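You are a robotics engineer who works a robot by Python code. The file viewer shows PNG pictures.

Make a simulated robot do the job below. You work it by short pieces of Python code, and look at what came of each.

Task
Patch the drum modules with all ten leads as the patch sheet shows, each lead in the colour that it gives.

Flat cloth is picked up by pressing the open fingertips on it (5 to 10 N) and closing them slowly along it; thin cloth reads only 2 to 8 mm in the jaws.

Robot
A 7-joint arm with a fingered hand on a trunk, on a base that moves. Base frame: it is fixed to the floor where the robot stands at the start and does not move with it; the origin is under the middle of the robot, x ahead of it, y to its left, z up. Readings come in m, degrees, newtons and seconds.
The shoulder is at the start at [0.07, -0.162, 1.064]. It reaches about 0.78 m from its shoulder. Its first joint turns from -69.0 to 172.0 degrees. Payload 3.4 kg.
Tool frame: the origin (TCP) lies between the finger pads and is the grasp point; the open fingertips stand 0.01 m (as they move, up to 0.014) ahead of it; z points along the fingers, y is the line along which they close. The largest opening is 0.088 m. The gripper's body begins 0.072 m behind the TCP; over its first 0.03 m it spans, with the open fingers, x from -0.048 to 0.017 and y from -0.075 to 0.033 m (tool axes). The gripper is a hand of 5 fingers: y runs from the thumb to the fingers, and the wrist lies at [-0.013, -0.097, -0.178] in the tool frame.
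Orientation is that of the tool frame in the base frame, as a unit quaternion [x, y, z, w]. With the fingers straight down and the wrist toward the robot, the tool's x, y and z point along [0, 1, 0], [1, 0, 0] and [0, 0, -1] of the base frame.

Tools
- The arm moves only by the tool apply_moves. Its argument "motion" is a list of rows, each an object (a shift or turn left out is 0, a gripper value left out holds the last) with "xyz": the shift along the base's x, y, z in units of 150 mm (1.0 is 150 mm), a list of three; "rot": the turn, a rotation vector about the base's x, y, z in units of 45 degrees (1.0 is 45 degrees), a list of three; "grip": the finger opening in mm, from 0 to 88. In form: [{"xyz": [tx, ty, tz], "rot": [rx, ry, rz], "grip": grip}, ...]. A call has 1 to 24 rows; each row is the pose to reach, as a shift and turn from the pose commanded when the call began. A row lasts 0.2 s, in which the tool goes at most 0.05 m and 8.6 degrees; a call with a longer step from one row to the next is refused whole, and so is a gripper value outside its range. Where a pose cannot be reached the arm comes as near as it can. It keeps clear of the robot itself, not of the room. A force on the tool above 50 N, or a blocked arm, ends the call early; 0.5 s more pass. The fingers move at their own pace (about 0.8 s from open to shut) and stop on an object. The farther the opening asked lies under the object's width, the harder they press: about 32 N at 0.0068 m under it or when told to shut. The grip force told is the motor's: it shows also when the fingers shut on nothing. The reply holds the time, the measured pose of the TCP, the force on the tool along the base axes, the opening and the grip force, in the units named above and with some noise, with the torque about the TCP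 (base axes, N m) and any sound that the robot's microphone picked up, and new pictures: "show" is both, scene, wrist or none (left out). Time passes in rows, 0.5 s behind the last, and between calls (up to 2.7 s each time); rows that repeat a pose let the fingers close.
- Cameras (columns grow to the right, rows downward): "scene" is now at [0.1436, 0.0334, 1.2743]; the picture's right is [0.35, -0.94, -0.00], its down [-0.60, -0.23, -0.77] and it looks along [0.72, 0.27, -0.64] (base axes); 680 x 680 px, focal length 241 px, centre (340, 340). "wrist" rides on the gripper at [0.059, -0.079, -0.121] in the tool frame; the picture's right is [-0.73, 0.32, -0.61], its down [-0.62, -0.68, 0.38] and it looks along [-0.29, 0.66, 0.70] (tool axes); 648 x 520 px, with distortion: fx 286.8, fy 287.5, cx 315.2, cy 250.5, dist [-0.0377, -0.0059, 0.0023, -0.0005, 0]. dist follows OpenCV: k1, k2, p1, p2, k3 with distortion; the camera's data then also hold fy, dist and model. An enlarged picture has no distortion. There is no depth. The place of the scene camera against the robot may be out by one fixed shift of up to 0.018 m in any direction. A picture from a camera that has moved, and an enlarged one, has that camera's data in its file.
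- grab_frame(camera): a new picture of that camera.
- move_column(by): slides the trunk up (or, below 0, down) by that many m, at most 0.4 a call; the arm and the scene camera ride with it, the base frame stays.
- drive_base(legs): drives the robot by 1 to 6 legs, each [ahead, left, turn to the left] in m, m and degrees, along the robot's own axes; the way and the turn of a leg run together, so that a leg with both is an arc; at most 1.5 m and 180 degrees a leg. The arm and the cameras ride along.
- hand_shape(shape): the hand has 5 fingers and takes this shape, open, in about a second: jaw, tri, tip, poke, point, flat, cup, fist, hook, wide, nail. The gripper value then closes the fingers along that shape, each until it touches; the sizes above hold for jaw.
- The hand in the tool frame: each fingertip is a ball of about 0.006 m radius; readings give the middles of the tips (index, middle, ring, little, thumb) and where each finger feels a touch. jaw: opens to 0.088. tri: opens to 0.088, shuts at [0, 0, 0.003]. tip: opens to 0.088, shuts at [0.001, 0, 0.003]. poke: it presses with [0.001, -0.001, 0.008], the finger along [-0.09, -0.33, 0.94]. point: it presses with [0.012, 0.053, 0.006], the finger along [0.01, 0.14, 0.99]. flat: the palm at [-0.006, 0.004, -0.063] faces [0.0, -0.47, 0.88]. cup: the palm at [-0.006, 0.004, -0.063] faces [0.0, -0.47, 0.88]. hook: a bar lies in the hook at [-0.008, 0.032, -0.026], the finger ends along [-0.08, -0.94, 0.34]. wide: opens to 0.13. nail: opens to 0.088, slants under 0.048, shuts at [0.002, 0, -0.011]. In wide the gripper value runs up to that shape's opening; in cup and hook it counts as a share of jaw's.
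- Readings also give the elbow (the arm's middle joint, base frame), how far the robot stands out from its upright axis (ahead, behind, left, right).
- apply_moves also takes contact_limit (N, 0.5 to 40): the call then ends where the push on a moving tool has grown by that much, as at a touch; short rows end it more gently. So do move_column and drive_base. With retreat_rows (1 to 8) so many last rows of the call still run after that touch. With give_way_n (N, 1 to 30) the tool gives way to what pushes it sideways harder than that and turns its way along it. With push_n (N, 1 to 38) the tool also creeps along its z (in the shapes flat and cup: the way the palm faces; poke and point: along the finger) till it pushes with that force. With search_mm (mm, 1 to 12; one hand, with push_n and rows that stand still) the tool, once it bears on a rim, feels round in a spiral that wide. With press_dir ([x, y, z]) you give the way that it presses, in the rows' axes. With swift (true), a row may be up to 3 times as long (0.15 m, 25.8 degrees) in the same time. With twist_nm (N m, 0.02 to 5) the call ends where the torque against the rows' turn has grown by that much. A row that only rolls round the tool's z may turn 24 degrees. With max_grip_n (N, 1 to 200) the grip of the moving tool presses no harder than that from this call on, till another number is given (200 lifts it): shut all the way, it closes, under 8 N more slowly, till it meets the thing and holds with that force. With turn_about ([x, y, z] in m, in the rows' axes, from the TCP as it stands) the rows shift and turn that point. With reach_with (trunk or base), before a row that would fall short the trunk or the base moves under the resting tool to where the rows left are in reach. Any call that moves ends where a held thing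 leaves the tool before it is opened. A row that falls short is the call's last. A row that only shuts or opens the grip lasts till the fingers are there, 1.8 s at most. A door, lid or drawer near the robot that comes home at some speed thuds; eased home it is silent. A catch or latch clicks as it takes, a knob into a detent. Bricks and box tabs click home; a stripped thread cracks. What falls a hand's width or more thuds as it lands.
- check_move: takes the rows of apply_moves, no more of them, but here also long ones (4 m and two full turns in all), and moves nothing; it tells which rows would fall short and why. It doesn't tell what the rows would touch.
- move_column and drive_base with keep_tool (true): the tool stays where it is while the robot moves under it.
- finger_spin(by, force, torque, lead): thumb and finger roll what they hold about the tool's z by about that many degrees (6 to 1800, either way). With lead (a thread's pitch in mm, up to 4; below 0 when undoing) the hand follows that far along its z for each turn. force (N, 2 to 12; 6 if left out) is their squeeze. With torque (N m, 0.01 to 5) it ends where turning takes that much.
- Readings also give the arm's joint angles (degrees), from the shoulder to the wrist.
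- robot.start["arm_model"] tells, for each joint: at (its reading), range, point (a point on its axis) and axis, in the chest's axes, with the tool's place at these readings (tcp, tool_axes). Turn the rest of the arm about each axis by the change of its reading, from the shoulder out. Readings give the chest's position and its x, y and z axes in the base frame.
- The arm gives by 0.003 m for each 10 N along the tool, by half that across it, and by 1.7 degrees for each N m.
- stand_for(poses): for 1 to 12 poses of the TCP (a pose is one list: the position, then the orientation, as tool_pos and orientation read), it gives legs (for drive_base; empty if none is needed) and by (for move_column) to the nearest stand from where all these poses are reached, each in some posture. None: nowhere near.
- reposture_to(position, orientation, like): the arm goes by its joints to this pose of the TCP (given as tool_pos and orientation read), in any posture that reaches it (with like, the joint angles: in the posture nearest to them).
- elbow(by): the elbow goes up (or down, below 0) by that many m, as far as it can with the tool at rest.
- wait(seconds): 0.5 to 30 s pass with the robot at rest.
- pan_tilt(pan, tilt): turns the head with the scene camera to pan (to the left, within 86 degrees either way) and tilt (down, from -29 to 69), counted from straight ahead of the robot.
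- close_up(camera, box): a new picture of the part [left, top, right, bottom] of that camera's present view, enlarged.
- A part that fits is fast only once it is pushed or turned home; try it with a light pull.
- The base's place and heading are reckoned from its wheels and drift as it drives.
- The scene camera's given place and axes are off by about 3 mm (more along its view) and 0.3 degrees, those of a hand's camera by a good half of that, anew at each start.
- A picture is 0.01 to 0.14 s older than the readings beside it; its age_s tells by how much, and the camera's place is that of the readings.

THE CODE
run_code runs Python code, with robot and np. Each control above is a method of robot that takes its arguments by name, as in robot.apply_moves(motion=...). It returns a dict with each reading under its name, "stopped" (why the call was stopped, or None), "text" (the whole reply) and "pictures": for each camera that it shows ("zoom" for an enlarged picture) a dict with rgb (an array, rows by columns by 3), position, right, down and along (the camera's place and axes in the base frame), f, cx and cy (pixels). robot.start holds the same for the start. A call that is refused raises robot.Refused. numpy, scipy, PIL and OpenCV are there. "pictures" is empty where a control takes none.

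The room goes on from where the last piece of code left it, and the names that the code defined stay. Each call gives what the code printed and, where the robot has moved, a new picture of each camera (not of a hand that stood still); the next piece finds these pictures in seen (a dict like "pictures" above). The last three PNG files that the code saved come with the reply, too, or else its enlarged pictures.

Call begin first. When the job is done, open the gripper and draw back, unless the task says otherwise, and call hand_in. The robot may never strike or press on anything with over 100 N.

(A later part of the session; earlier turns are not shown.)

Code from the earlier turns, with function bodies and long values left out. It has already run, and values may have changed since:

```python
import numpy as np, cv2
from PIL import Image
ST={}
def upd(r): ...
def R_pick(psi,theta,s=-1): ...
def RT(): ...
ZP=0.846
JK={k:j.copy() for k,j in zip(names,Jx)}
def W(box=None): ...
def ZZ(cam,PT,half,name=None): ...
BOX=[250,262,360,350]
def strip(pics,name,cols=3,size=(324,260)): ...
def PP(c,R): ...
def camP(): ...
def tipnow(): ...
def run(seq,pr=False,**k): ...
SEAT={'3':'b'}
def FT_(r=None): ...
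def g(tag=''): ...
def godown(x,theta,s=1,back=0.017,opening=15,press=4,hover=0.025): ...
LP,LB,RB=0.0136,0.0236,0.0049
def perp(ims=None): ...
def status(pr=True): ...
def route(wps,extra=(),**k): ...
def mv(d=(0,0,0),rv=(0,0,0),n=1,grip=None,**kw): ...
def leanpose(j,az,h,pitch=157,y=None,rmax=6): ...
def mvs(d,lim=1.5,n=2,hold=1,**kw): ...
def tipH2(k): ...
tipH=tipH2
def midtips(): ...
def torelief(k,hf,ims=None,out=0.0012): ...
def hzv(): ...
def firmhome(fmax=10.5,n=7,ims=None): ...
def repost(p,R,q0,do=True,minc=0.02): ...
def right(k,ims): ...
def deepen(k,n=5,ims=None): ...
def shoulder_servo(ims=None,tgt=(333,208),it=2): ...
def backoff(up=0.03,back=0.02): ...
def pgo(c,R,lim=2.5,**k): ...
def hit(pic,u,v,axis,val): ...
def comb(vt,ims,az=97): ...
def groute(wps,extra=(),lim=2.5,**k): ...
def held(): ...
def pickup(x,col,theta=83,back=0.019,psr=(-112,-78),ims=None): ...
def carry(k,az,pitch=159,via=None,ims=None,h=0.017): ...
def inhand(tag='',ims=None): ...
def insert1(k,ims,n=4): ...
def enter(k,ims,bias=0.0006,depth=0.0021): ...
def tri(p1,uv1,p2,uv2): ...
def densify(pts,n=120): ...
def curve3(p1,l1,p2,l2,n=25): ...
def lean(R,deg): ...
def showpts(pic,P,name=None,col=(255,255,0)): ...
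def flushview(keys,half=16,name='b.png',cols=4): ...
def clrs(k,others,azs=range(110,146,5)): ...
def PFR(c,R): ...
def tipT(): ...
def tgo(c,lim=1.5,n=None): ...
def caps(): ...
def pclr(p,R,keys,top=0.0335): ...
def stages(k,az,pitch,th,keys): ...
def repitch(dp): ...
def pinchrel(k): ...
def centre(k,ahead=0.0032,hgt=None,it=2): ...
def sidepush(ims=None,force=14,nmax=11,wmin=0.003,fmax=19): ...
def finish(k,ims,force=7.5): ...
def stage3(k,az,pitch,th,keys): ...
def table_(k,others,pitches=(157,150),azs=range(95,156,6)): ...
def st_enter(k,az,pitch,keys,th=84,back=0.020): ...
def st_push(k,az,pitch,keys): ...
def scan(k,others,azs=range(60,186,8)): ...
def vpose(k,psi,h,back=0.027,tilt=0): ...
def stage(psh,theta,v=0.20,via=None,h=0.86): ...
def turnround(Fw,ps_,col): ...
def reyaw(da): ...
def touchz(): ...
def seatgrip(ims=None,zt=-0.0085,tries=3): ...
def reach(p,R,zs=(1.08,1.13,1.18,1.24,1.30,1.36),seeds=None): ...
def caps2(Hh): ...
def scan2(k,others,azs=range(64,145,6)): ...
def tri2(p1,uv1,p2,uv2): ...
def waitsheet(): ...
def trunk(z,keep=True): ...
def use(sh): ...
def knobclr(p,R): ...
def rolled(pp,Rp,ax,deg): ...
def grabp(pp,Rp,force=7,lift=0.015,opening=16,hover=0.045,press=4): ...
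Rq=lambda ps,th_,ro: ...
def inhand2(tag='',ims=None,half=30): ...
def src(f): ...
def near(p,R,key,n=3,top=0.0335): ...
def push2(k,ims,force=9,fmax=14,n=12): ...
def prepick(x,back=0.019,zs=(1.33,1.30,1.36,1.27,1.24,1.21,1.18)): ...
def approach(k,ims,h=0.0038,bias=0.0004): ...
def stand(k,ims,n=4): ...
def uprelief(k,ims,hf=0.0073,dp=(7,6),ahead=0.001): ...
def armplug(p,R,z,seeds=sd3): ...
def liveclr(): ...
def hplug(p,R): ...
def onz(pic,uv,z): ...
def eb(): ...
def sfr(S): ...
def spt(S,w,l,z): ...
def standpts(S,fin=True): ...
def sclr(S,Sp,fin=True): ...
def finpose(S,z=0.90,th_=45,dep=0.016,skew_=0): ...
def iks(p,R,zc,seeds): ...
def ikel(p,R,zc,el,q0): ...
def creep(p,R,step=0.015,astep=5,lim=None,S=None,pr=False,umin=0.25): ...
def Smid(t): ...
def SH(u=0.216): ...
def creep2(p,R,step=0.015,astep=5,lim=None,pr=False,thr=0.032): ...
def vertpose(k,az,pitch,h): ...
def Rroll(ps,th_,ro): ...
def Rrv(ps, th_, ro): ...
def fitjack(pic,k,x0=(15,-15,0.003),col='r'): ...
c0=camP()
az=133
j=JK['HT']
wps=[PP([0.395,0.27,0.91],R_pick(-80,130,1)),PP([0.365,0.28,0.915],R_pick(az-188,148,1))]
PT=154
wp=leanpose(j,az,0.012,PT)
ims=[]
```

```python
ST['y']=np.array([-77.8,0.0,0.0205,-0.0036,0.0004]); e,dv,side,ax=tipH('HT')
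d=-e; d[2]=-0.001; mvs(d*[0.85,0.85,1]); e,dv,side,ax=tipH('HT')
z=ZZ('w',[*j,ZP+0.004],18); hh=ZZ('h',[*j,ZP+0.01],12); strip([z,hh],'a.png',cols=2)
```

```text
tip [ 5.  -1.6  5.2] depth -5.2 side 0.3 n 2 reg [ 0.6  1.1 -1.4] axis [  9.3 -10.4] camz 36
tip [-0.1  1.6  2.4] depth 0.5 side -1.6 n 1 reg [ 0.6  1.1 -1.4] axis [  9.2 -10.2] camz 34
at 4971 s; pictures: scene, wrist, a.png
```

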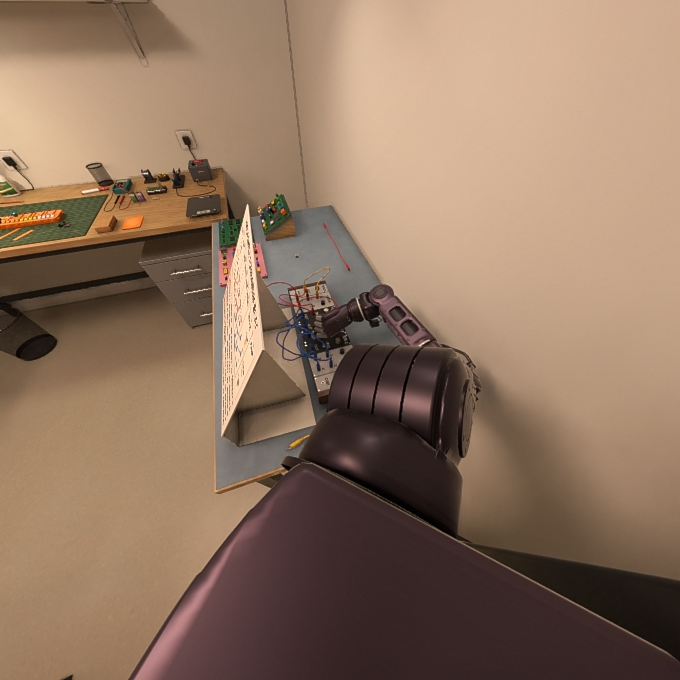

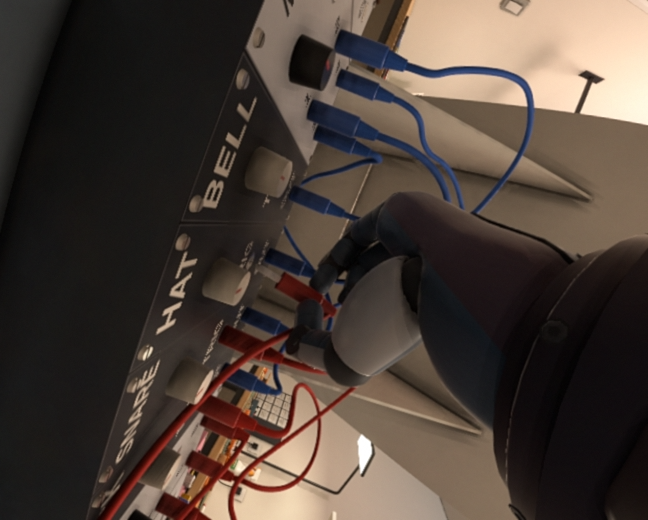

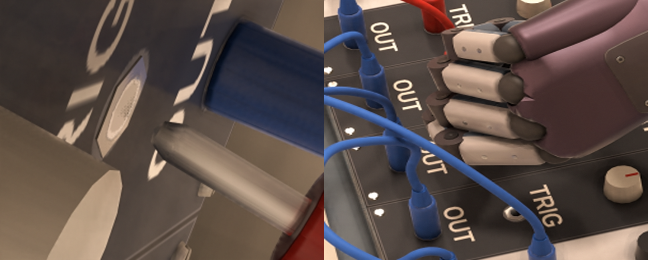

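```python
mvs(side*0.0006); out=[ZZ('w',[*j,ZP+0.004],18)]; f0=FT_()
for i in range(3):
    r=mv([0,0,-0.0012],n=2); print(FT_().round(1),r['grip_width']); out.append(ZZ('w',[*j,ZP+0.004],18))
    if r['force'][2]>1.8: break
tipH('HT'); strip(out,'a.png',cols=2); g('')
```

```text
[ 1.   0.6 -0.7] 0.0063
[-0.5 -0.4  0.4] 0.0063
[-0.3  0.4  0.5] 0.0063
tip [-0.4  1.5 -0. ] depth 0.8 side -1.4 n 0 reg [ 0.6  1.1 -1.4] axis [  9.3 -10.2] camz 32
 w 6.3 N 2.4 Fz 0.5 tips [  2.9   8.6 -11.4] [  2.5  -9.2 -10.9] t [ 2.2  5.1 -8.8] [  1.4  -4.  -10.1]
at 4974 s; pictures: scene, wrist, a.png
```

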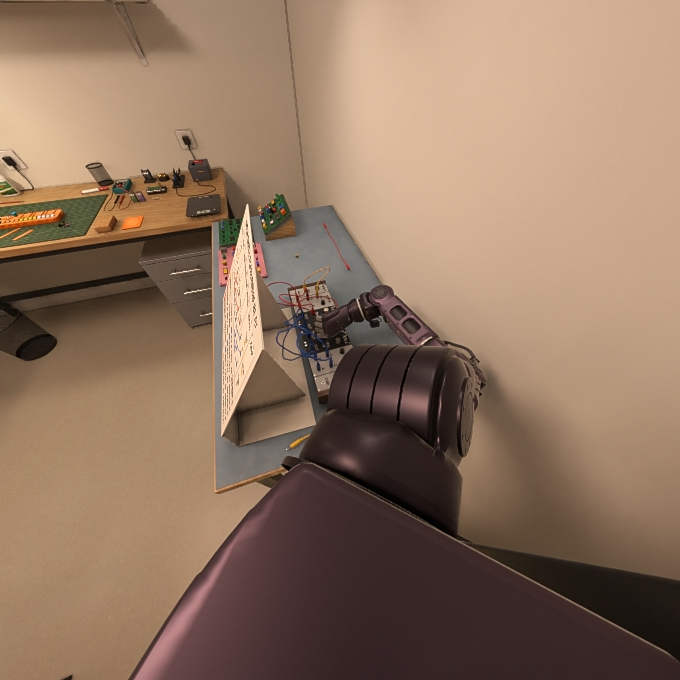

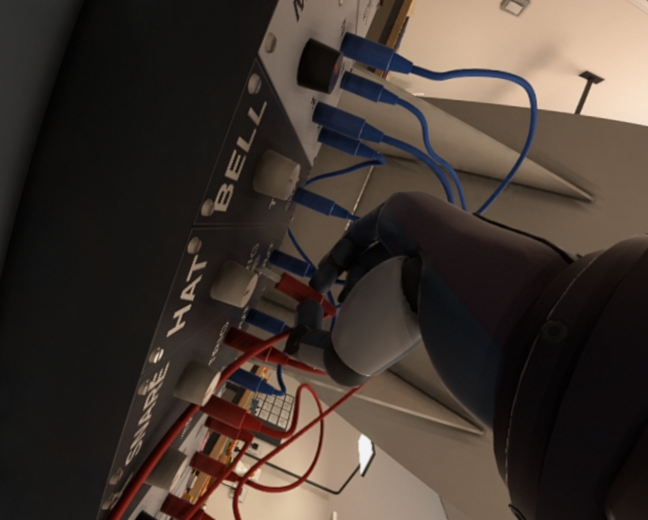

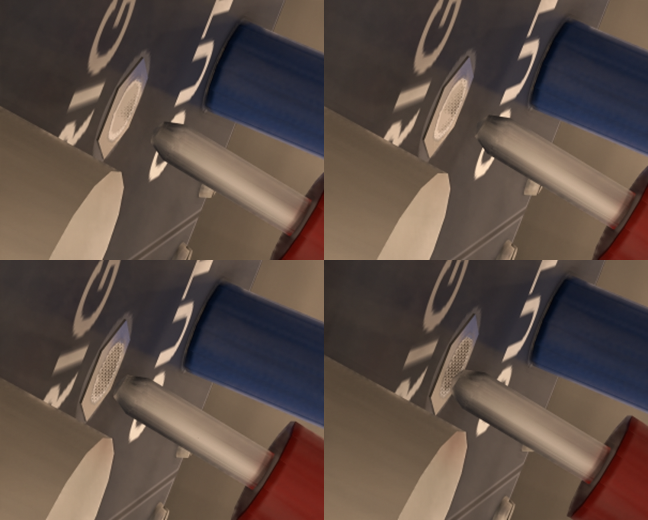

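```python
eb(); status(); mvs(side*0.0009+[0,0,0.0002]); out=[ZZ('w',[*j,ZP+0.004],18)]
for i in range(3):
    r=mv([0,0,-0.001],n=2); print(FT_().round(1),r['grip_width']); out.append(ZZ('w',[*j,ZP+0.004],18))
    if r['force'][2]>1.6: break
strip(out,'a.png',cols=2); g(''); eb()
```

```text
elbow [0.511 0.011 0.998] [ -28.   36.   43.   86.  113.  -72. -159.] 1.219 None []
TCP [0.305 0.318 0.878] zc 1.22 J [ -28.   36.   43.   86.  113.  -72. -159.] arm {'wall': 0.035} hand {}
[-0.2 -0.4  0.2] 0.0063
[0.6 0.2 1.3] 0.0063
[-0.8  1.1  1. ] 0.0063
 w 6.3 N 2.5 Fz 1.0 tips [  2.9   8.6 -11.4] [  2.5  -9.2 -10.9] t [ 1.7  5.6 -7.9] [  1.6  -4.2 -10.1]
elbow [0.507 0.009 0.996] [ -28.   36.   43.   85.  113.  -72. -160.] 1.219 None []
at 4977 s; pictures: scene, wrist, a.png
```

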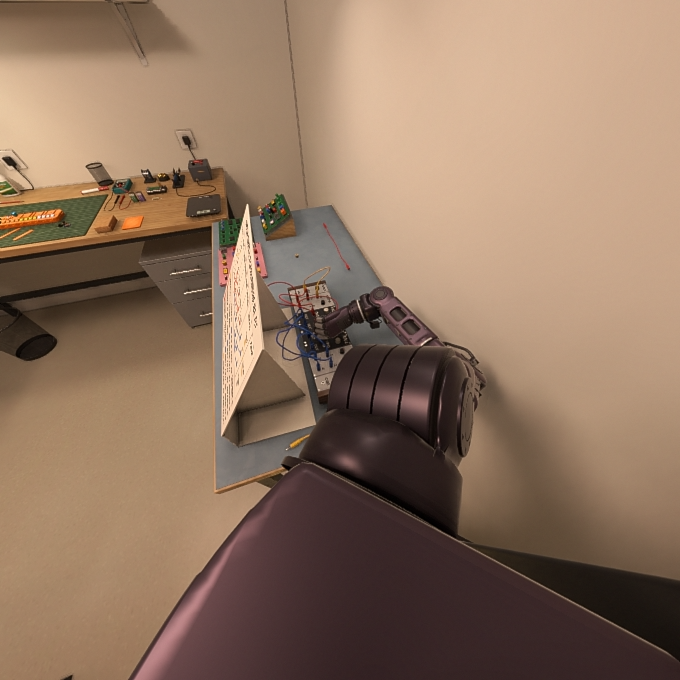

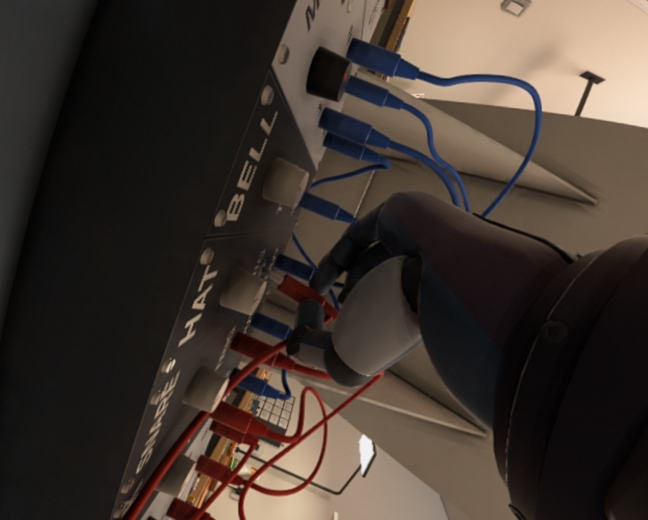

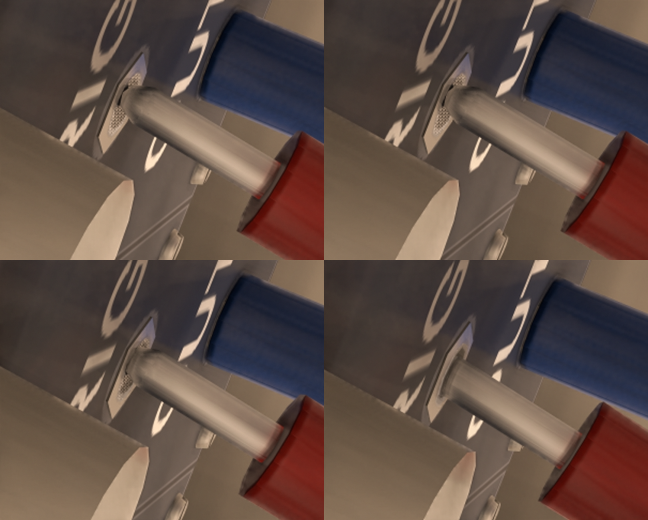

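```python
ims=[]; r=mv([0,0,-0.0006],n=2)
tp,aw=tipnow(); dxy=np.r_[aw[:2]*(ST['y'][2]+LP),0]*1.0; print(dxy)
for i in range(4):
    r=mv(dxy/4+[0,0,-0.0002],n=2); print(FT_().round(1),r['grip_width'],end=' | ')
ims.append(W(BOX)); g(''); pinchrel('HT')
for i in range(3):
    r=mv([0,0,-0.0013],n=2); print(FT_().round(1),r['grip_width'],end=' | ')
    if r['force'][2]>4 or r['grip_width']<0.003: break
ims.append(W(BOX)); g(''); pinchrel('HT'); strip(ims,'a.png',cols=2); eb()
```

```text
[ 0.0054 -0.0061  0.    ]
[-0.4 -0.1  1.2] 0.0061 | [0.3 0.1 1.5] 0.0061 | [ 0.7 -0.1  0.3] 0.0061 | [0.5 0.4 1. ] 0.0061 |  w 6.1 N 2.7 Fz 1.0 tips [  2.9   8.6 -11.4] [  2.5  -9.2 -10.9] t [ 0.2  4.9 -6.5] [ 2.2 -4.6 -7.8]
n 3 jack ahead 4.3 side -0.5 pinch height 29.4
[-0.6  0.5  0.8] 0.0061 | [0.5 0.2 1.3] 0.0061 | [-0.1 -0.2  2.8] 0.0061 |  w 6.1 N 2.9 Fz 2.8 tips [  2.9   8.6 -11.4] [  2.5  -9.2 -10.9] t [ 0.5  5.  -7.7] [-0.2 -3.8 -7.4]
n 3 jack ahead 4.5 side -0.1 pinch height 26.2
elbow [0.521 0.006 1.002] [ -30.   36.   42.   85.  116.  -70. -162.] 1.219 None []
at 4982 s; pictures: scene, wrist, a.png
```

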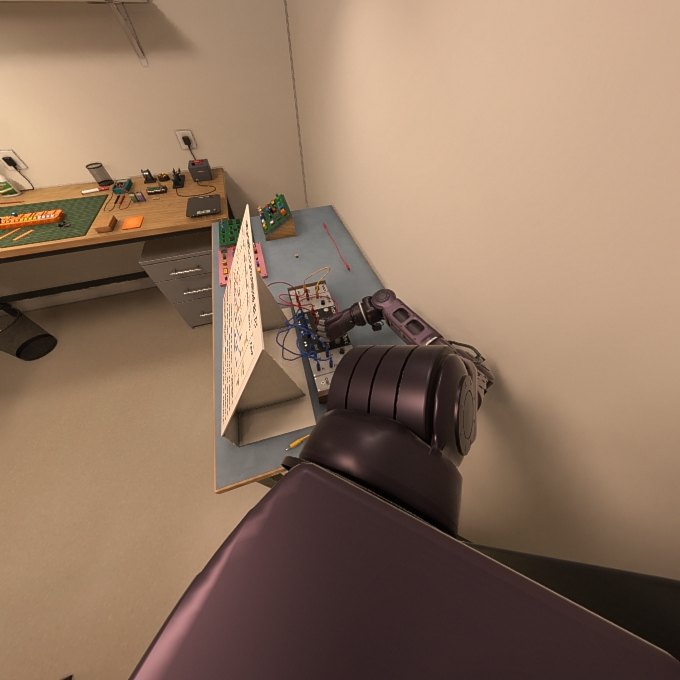

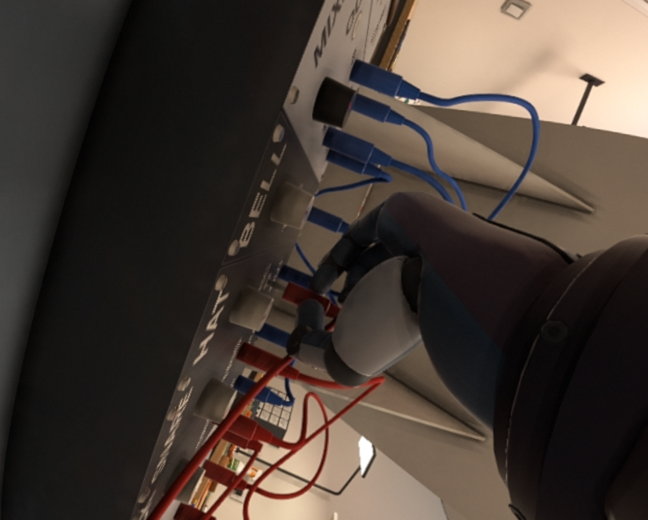

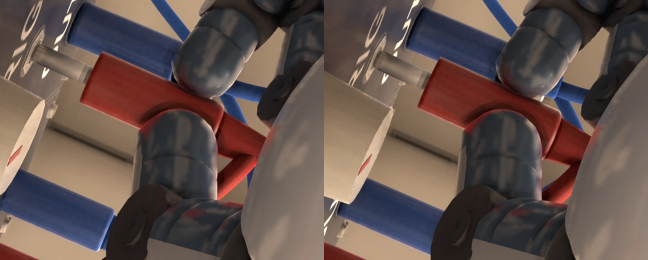

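```python
hz=hzv(); upd(robot.elbow(by=-0.015)); r=mv(grip=13,n=3,max_grip_n=5); z0=W([240,250,350,340])
r=mvs(hz*0.006+[0,0,0.003],lim=0,n=2); z2=W([240,250,350,340]); pinchrel('HT')
Fw,aw,Ft,at,im=fitjack(z2,'HT'); print(Ft,at, 'axis at pinch',Ft+at*(0.002-Ft[0])/at[0]); strip([z0,im],'a.png',cols=2)
```

```text
n 2 jack ahead -1.3 side 0.9 pinch height 28.7
lean [12.3017 -9.1065  0.0027  0.0003  0.0001] 205 n 2
[ 0.0183  0.0007 -0.0022] [ 0.979  -0.0541  0.1967] axis at pinch [ 0.002   0.0016 -0.0055]
at 4985 s; pictures: scene, wrist, a.png
```

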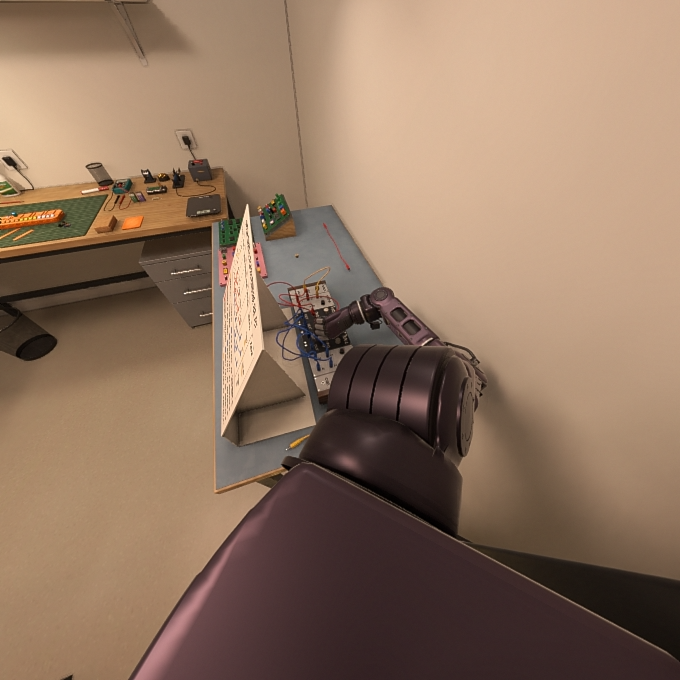

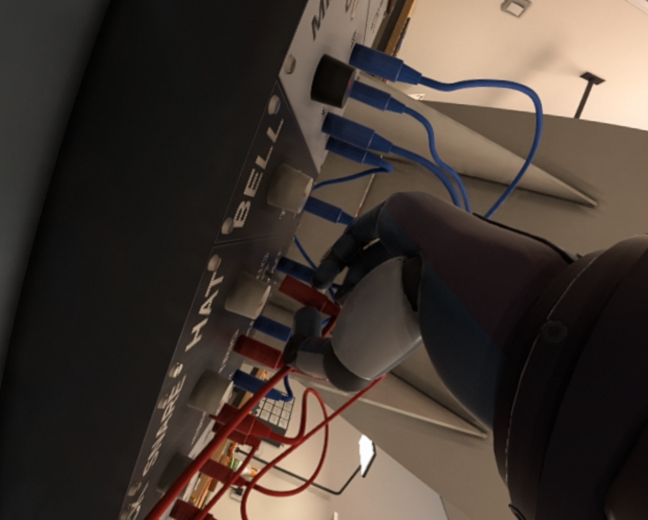

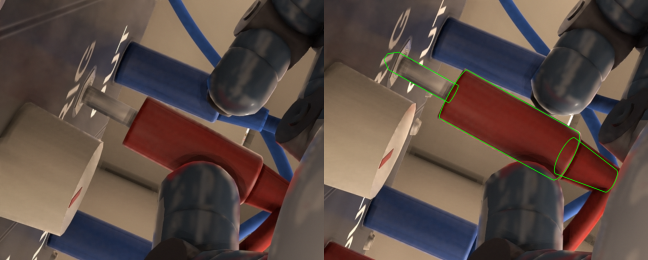

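```python
yt=RT().apply([0,1,0]); r=mvs(hz*0.0045+yt*0.0015+[0,0,0.0008],lim=0,n=2); z2=W([240,250,350,340]); pinchrel('HT')
Fw,aw,Ft,at,im=fitjack(z2,'HT'); print('axis at pinch',Ft+at*(0.002-Ft[0])/at[0])
r=mv(grip=0,n=5,max_grip_n=6); g('closed'); out=[im,W([240,250,350,340])]; d=pinchrel('HT'); strip(out,'a.png',cols=2)
```

```text
n 1 jack ahead -6.6 side -1.8 pinch height 29.7
lean [10.1198 -7.0704  0.0031 -0.0001  0.0003] 209 n 1
axis at pinch [ 0.002  -0.0009 -0.0117]
closed w 4.9 N 3.5 Fz -0.3 tips [  2.6   7.7 -10.8] [  1.9 -10.  -12.1] t [  3.3   3.8 -10.8] [  2.   -4.9 -12. ]
n 2 jack ahead -5.4 side -0.2 pinch height 30.5
at 4987 s; pictures: scene, wrist, a.png
```

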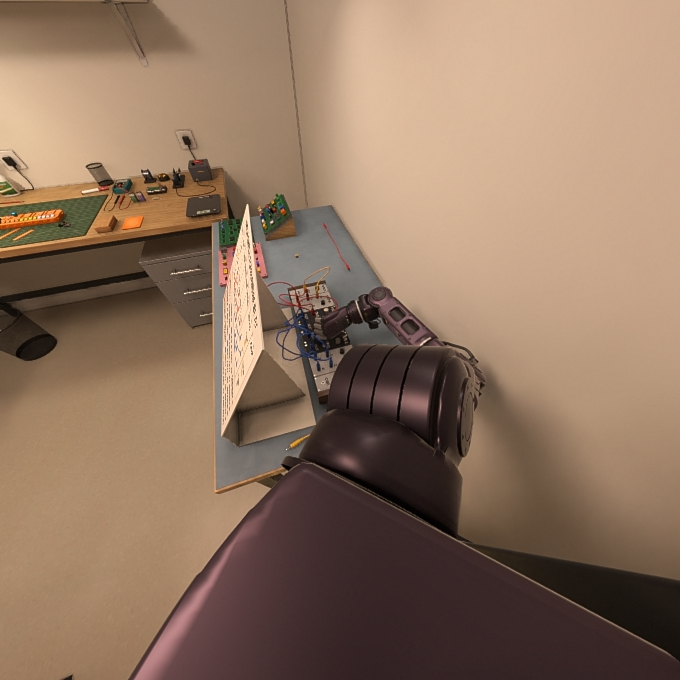

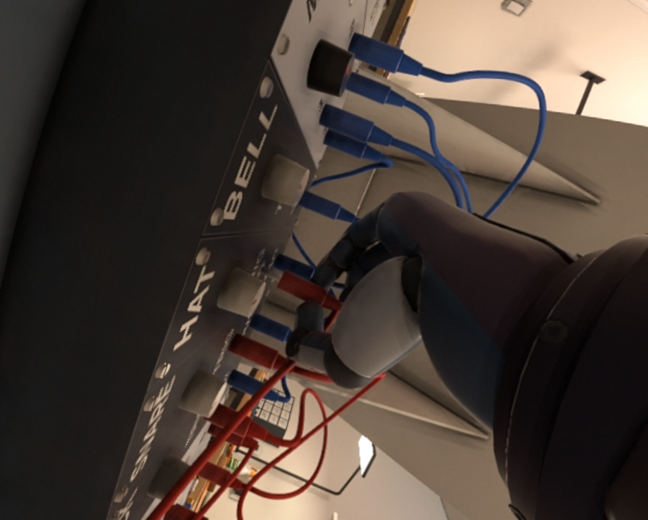

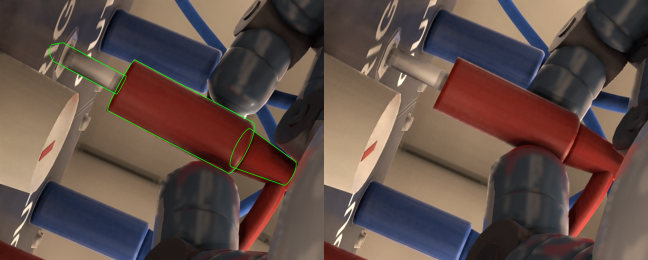

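```python
ims=[]
for i in range(4):
    r=mv(-hz*0.0017+[0,0,-0.0002],n=2); print(FT_().round(1),r['grip_width'],end=' | ')
g(''); pinchrel('HT'); ims.append(W(BOX))
for i in range(4):
    r=mv([0,0,-0.0013],n=2); print(FT_().round(1),r['grip_width'],end=' | ')
    if r['force'][2]>3.5 or r['grip_width']<0.003: break
ims.append(W(BOX)); g(''); pinchrel('HT'); strip(ims,'a.png',cols=2); eb()
```

```text
[ 0.2 -0.8  1.3] 0.0048 | [-1.   0.5  1.2] 0.0048 | [-0.7 -0.3  1.3] 0.0048 | [-0.9 -0.1  1.5] 0.0048 |  w 4.8 N 2.8 Fz 1.5 tips [  2.6   7.7 -10.8] [  1.9 -10.  -12.1] t [  3.9   3.9 -10.9] [  2.2  -4.3 -13.1]
n 2 jack ahead 1.1 side -0.3 pinch height 29.3
[0.2 0.9 2.6] 0.0048 | [-0.6  0.5  3.1] 0.0048 | [-0.7  1.   3.6] 0.0042 |  w 4.2 N 5.7 Fz 3.6 tips [  3.2   6.5 -10.5] [  0.7  -9.5 -12.3] t [  4.    3.5 -11.6] [  2.1  -4.9 -12.7]
n 2 jack ahead 1.0 side -0.2 pinch height 27.4
elbow [0.509 0.004 0.998] [ -28.   35.   43.   85.  113.  -72. -160.] 1.218 None []
at 4992 s; pictures: scene, wrist, a.png
```

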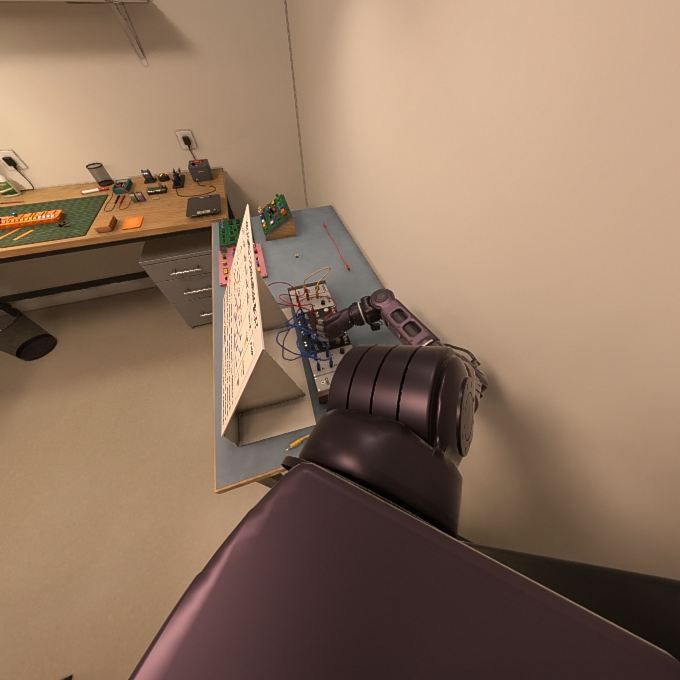

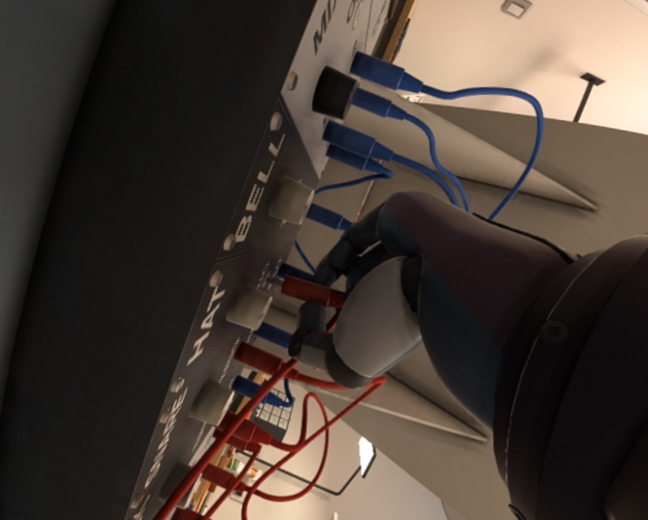

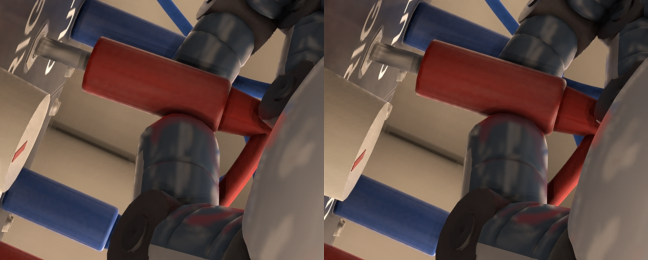

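```python
ims=[]; r=mv([0,0,-0.0012],n=2); print(FT_().round(1))
o=uprelief('HT',ims,dp=(7,6),ahead=0.0); ims.append(W(BOX)); strip(ims,'a.png',cols=2); eb()
```

```text
[0.2 0.9 5.8]
[elbow] pitch 146.6934966706677
[elbow] pitch 140.47733073955985
n 5 jack ahead -0.1 side -2.3 pinch height 30.3
n 5 jack ahead -0.2 side -0.5 pinch height 34.3
n 4 jack ahead 0.0 side 1.1 pinch height 35.0
n 4 jack ahead 0.1 side -0.5 pinch height 34.6
 hand [-52.8   1.7  24.2  -4.1   0.2] q 202 grip 0.0122 0.2
outward offset mm 4.5 back 24.2
TCP [0.31  0.313 0.875] zc 1.22 J [ -33.   44.   40.   89.  111.  -69. -145.] arm {'wall': 0.012} hand {}
elbow [0.531 0.03  1.032] [ -33.   44.   40.   89.  111.  -69. -145.] 1.219 None []
at 5003 s; pictures: scene, wrist, a.png
```

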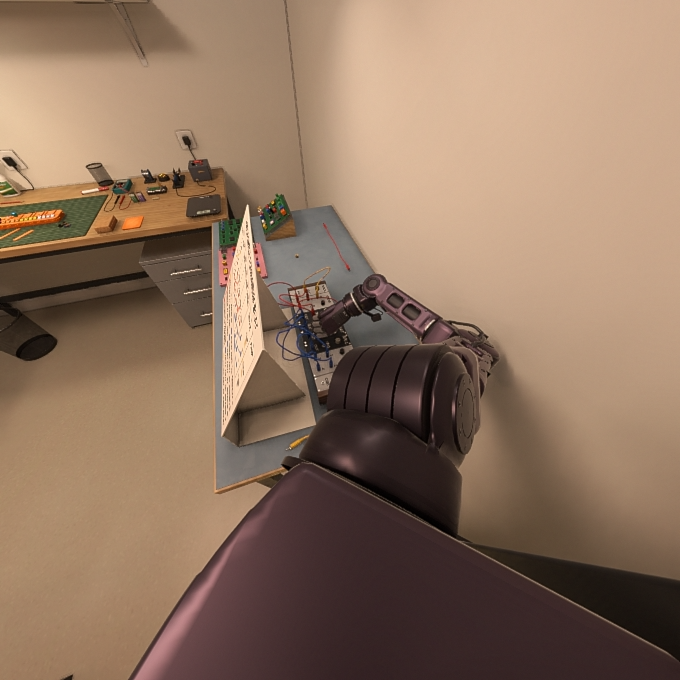

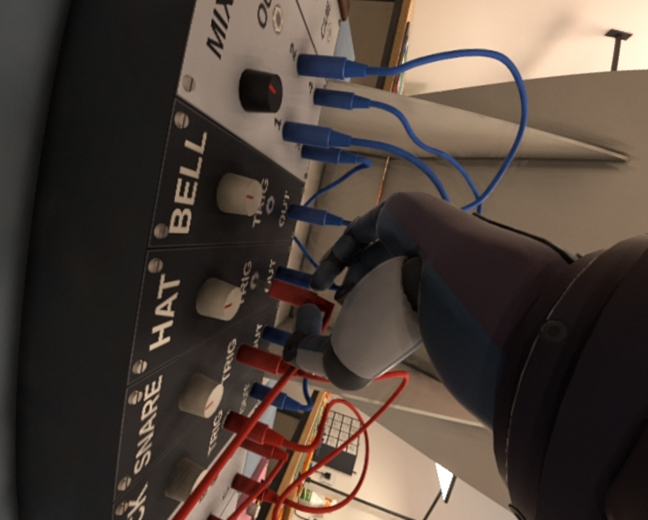

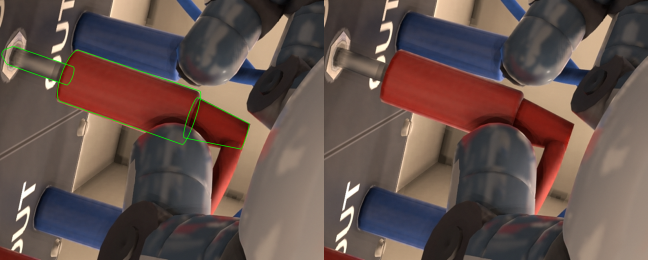

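```python
upd(robot.elbow(by=-0.025)); eb(); z2=W([240,250,350,340]); pinchrel('HT')
Fw,aw,Ft,at,im=fitjack(z2,'HT'); ft=np.array(ST['r']['fingertips']); M_=(ft[0]+ft[4])/2
bk=(Ft-M_)@at; off=(Ft-at*bk)-M_; print('back',bk,'off',off,'M',M_); Image.fromarray(im).save('a.png')
```

```text
elbow [0.514 0.022 1.004] [ -27.   39.   43.   89.  104.  -76. -142.] 1.219 None []
n 4 jack ahead 0.0 side -0.8 pinch height 34.5
lean [17.3543 -7.4316  0.0035  0.      0.0002] 187 n 4
back 0.022623523735574975 off [-0.0035  0.0034  0.0097] M [ 0.0019  0.0001 -0.0109]
at 5004 s; pictures: scene, wrist, a.png
```

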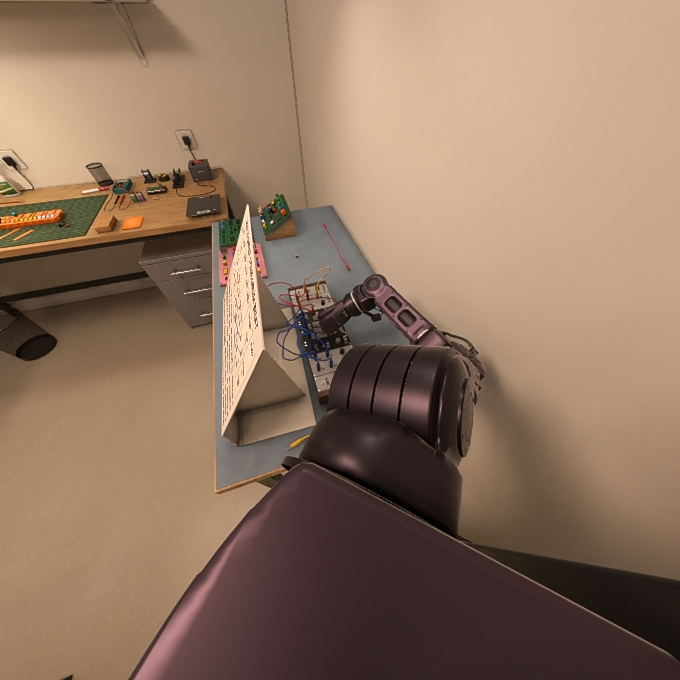

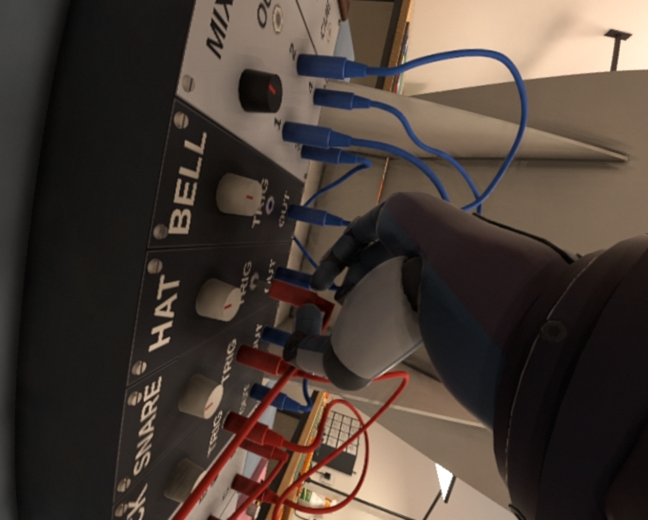

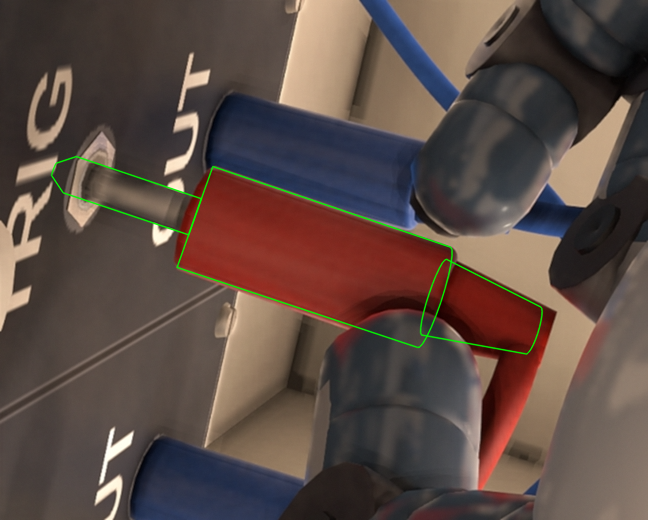

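```python
ims=[]; r=mvs(np.array([-0.0032,0.0024,0.001]),lim=0,n=2); r=mvs(np.array([-0.0027,0.002,0.0012]),lim=0,n=2); pinchrel('HT')
ST['y']=np.array([-62,-1,0.027,-0.002,-0.001]); o=perp(ims); z2=W([240,250,350,340]); Fw,aw,Ft,at,im=fitjack(z2,'HT'); bk=(Ft-M_)@at; print('back',bk,'off',(Ft-at*bk)-M_); ims.append(im); strip(ims,'a.png',cols=2)
```

```text
n 4 jack ahead -7.7 side -2.1 pinch height 36.8
 hand [-59.1  -1.   26.9  -1.1   0.6] q 167 grip 0.0122 0.0
outward offset mm 1.1 back 26.8
lean [ 20.7294 -11.1208   0.0037  -0.0001  -0.0001] 195 n 4
back 0.027140422789179292 off [-0.0016  0.003   0.0063]
at 5005 s; pictures: scene, wrist, a.png
```

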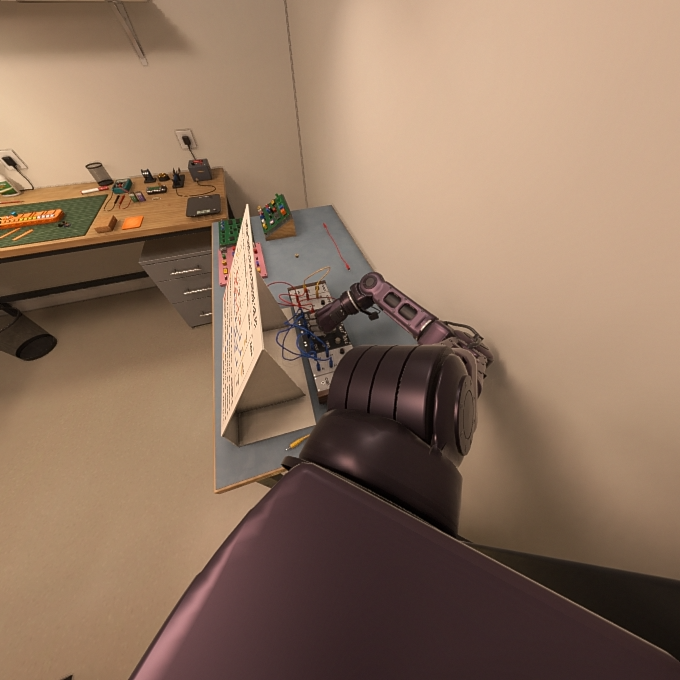

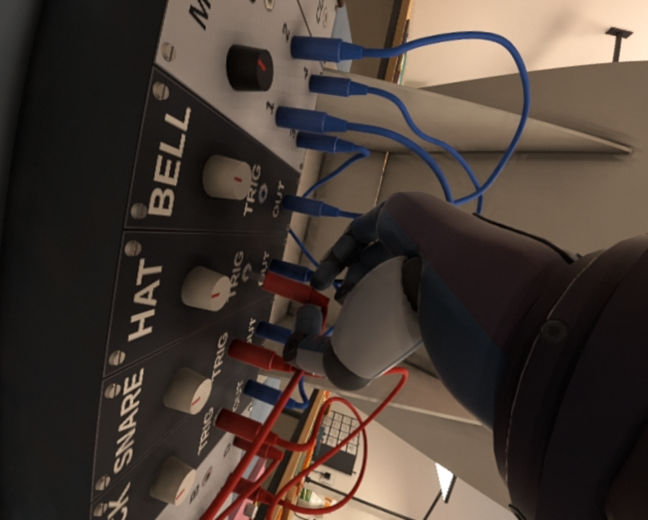

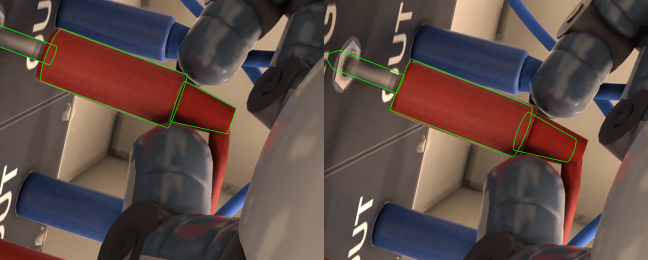

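```python
r=mv(grip=0,n=6,max_grip_n=4); g('4N'); print(FT_().round(1)); ims=[W(BOX)]; pinchrel('HT'); strip(ims,'a.png',cols=2)
```

```text
4N w 4.0 N 3.6 Fz 1.1 tips [  2.7   6.9 -10.5] [  2.5  -9.6 -11.5] t [ 4.9  2.8 -9.4] [  3.5  -5.2 -10.6]
[-0.5  0.4  1.1]
n 4 jack ahead -7.0 side -0.8 pinch height 36.6
at 5007 s; pictures: scene, wrist, a.png
```

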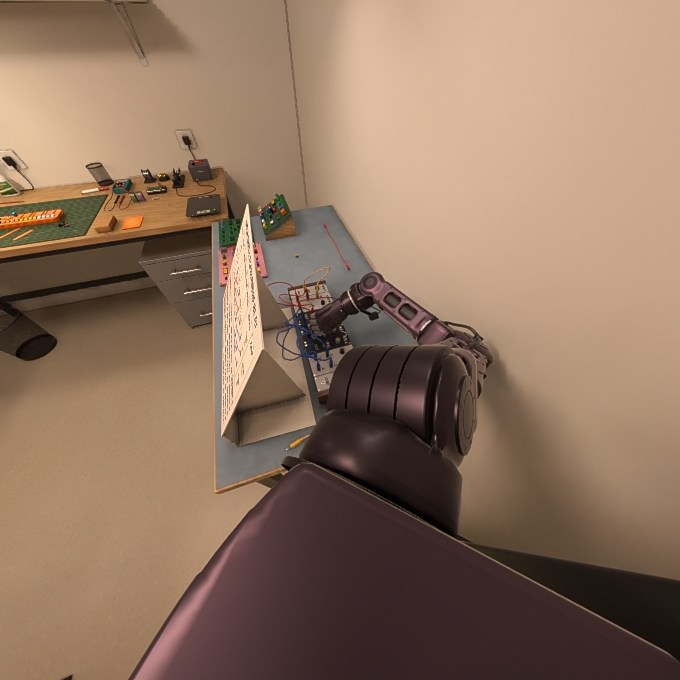

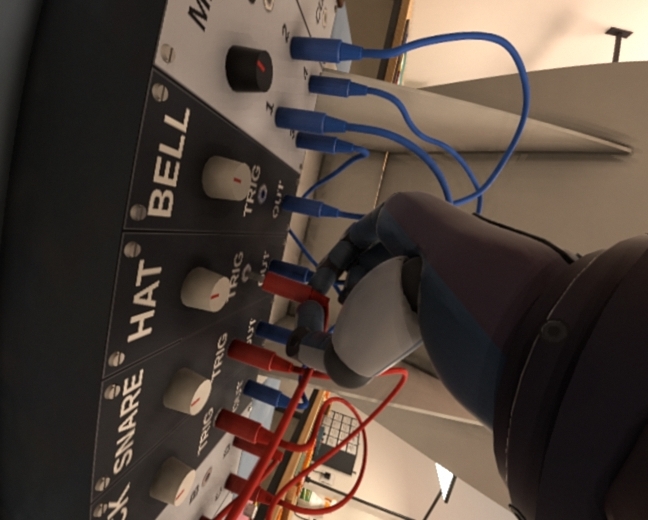

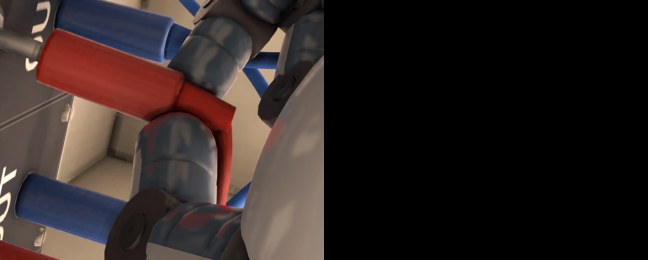

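```python
ims=[]; r=mv(grip=0,n=4,max_grip_n=7); g('7'); hz=hzv(); yt=RT().apply([0,1,0])
for i in range(4):
    r=mv(-hz*0.0018+[0,0,-0.0002],n=2); print(FT_().round(1),r['grip_width'],end=' | ')
g(''); pinchrel('HT'); ims.append(W(BOX))
for i in range(3):
    r=mv([0,0,-0.0013],n=2); print(FT_().round(1),r['grip_width'],end=' | ')
    if r['force'][2]>4.5 or r['grip_width']<0.002: break
ims.append(W(BOX)); g(''); pinchrel('HT'); strip(ims,'a.png',cols=2); eb()
```

```text
7 w 3.4 N 3.5 Fz 1.3 tips [  2.7   6.9 -10.5] [  2.6  -9.5 -12.3] t [  4.5   3.1 -10.2] [  2.8  -4.6 -11.3]
[elbow] [-0.5 -0.1  1.5] 0.0023 | [ 0.2 -0.6  0.9] 0.0023 | [elbow] [-0.8  0.5  1.8] 0.0019 | [-0.4  0.5  1.9] 0.0019 |  w 1.9 N 6.5 Fz 1.9 tips [  3.5   6.  -10.7] [  2.1  -9.1 -11.9] t [ 5.5  3.  -8.5] [  3.8  -5.2 -10. ]
n 4 jack ahead 0.3 side -1.1 pinch height 36.7
[-0.6 -0.1  2.4] 0.0019 |  w 1.9 N 6.8 Fz 2.4 tips [  3.5   6.  -10.7] [  2.1  -9.1 -11.9] t [ 5.4  2.5 -8.7] [  4.3  -5.6 -10.4]
n 5 jack ahead 0.2 side -0.8 pinch height 35.5
elbow [0.524 0.025 1.018] [ -30.   41.   41.   90.  108.  -72. -143.] 1.218 None []
at 5015 s; pictures: scene, wrist, a.png
```

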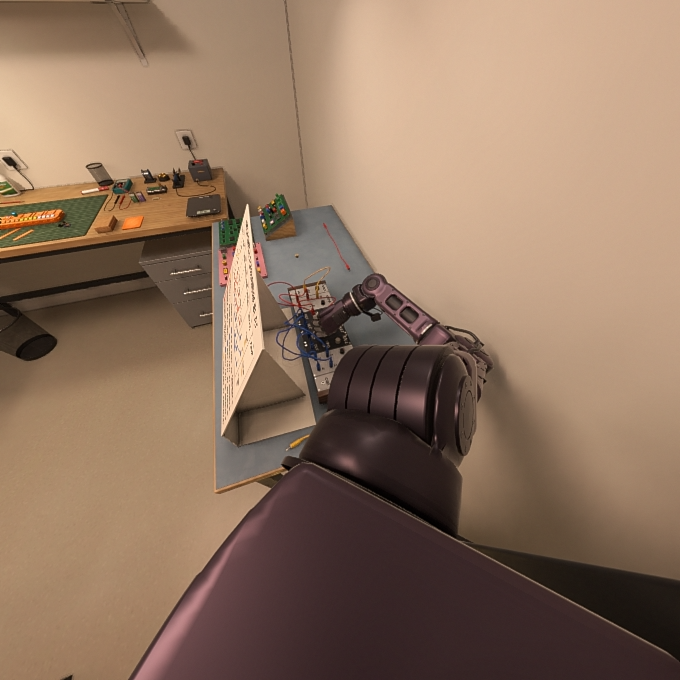

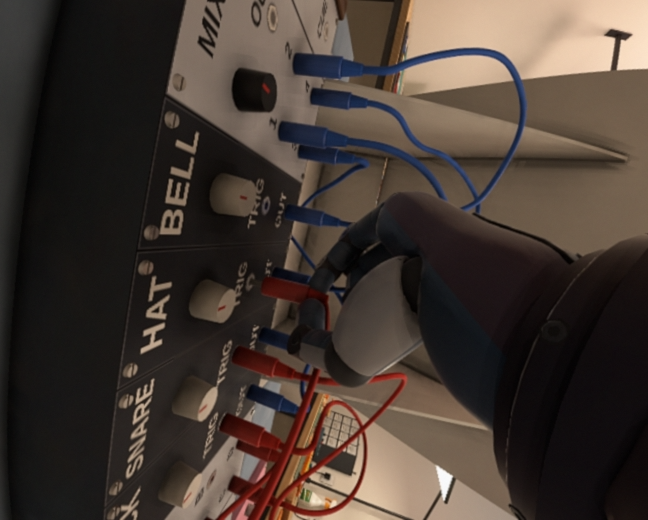

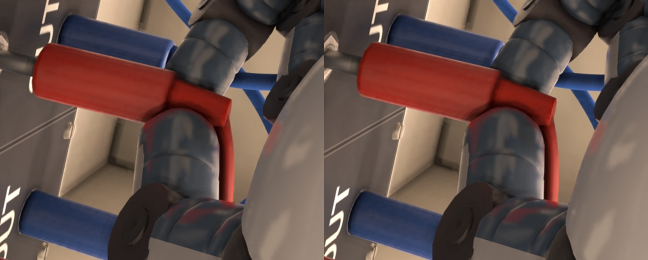

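```python
ims=[]; ok=push2('HT',ims,force=8.5,n=17); g(''); ims.append(W(BOX)); strip(ims,'a.png',cols=2); eb()
```

```text
firm w 1.3 N 3.9 Fz 1.8 tips [  3.5   6.  -10.7] [  2.1  -9.1 -11.9] t [ 4.9  3.  -8.8] [  3.9  -5.4 -10.3]
[elbow] 0 [-2.7  3.4  2.3] 0.0001 [] | snap False
unloaded [-3.1, 2.8, 0.3]
 w 0.1 N 8.4 Fz 0.3 tips [  3.7   2.9 -11.3] [  0.   -6.7 -11.6] t [  5.2  -0.2 -11.3] [  3.8  -3.4 -12.6]
elbow [0.525 0.026 1.023] [ -31.   42.   41.   90.  109.  -71. -143.] 1.22 None []
at 5019 s; pictures: scene, wrist, a.png
```

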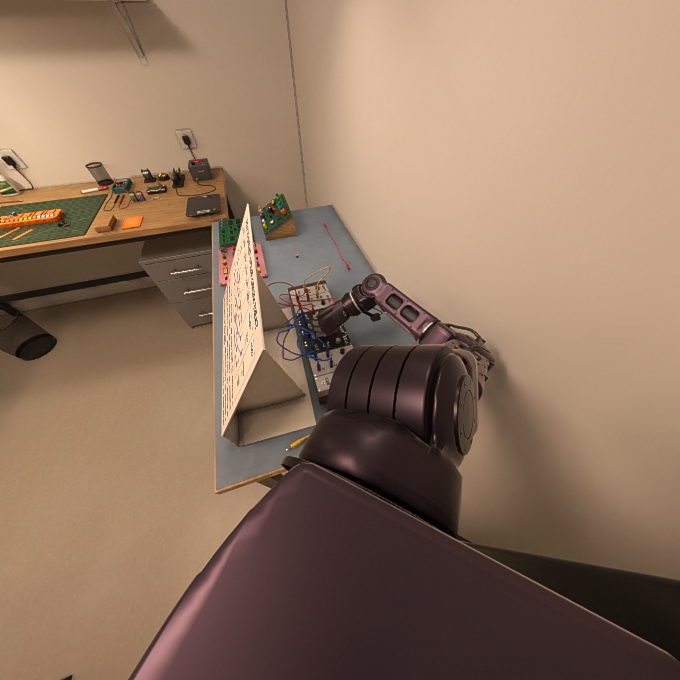

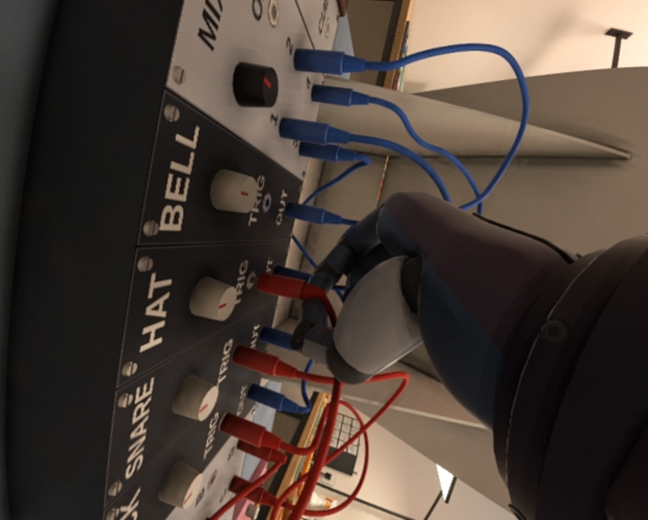

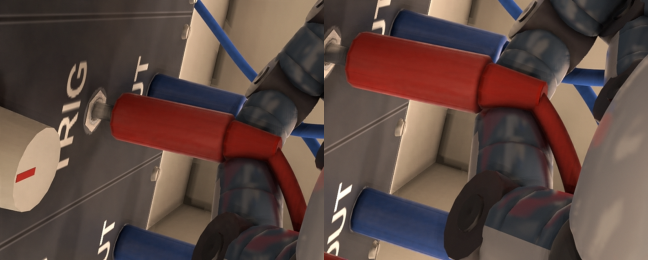

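```python
ims=[]; r=mv(grip=12,n=4,max_grip_n=5); g('open'); print(FT_().round(1))
d=centre('HT',ahead=0.0015,hgt=0.0062+0.0268,it=3); pinchrel('HT')
ST['y']=np.array([-50,-1,0.027,-0.002,-0.001]); o=perp(ims); ims.append(W([240,250,350,340])); strip(ims,'a.png',cols=2); eb()
```

```text
open w 14.0 N 0.1 Fz 0.6 tips [  1.5  13.2 -10.2] [  2.7 -12.7 -12.5] t None None
[-0.6  0.7  0.6]
n 4 jack ahead -1.2 side -2.4 pinch height 36.0
n 5 jack ahead 2.5 side 0.2 pinch height 32.6
n 5 jack ahead 2.4 side -0.2 pinch height 33.7
n 5 jack ahead 0.8 side 0.4 pinch height 32.8
 hand [-44.5   3.1  26.1   0.4   0.9] q 181 grip 0.014 0.0
outward offset mm -0.3 back 26.3
elbow [0.534 0.029 1.03 ] [ -33.   44.   39.   89.  112.  -68. -145.] 1.219 None []
at 5023 s; pictures: scene, wrist, a.png
```

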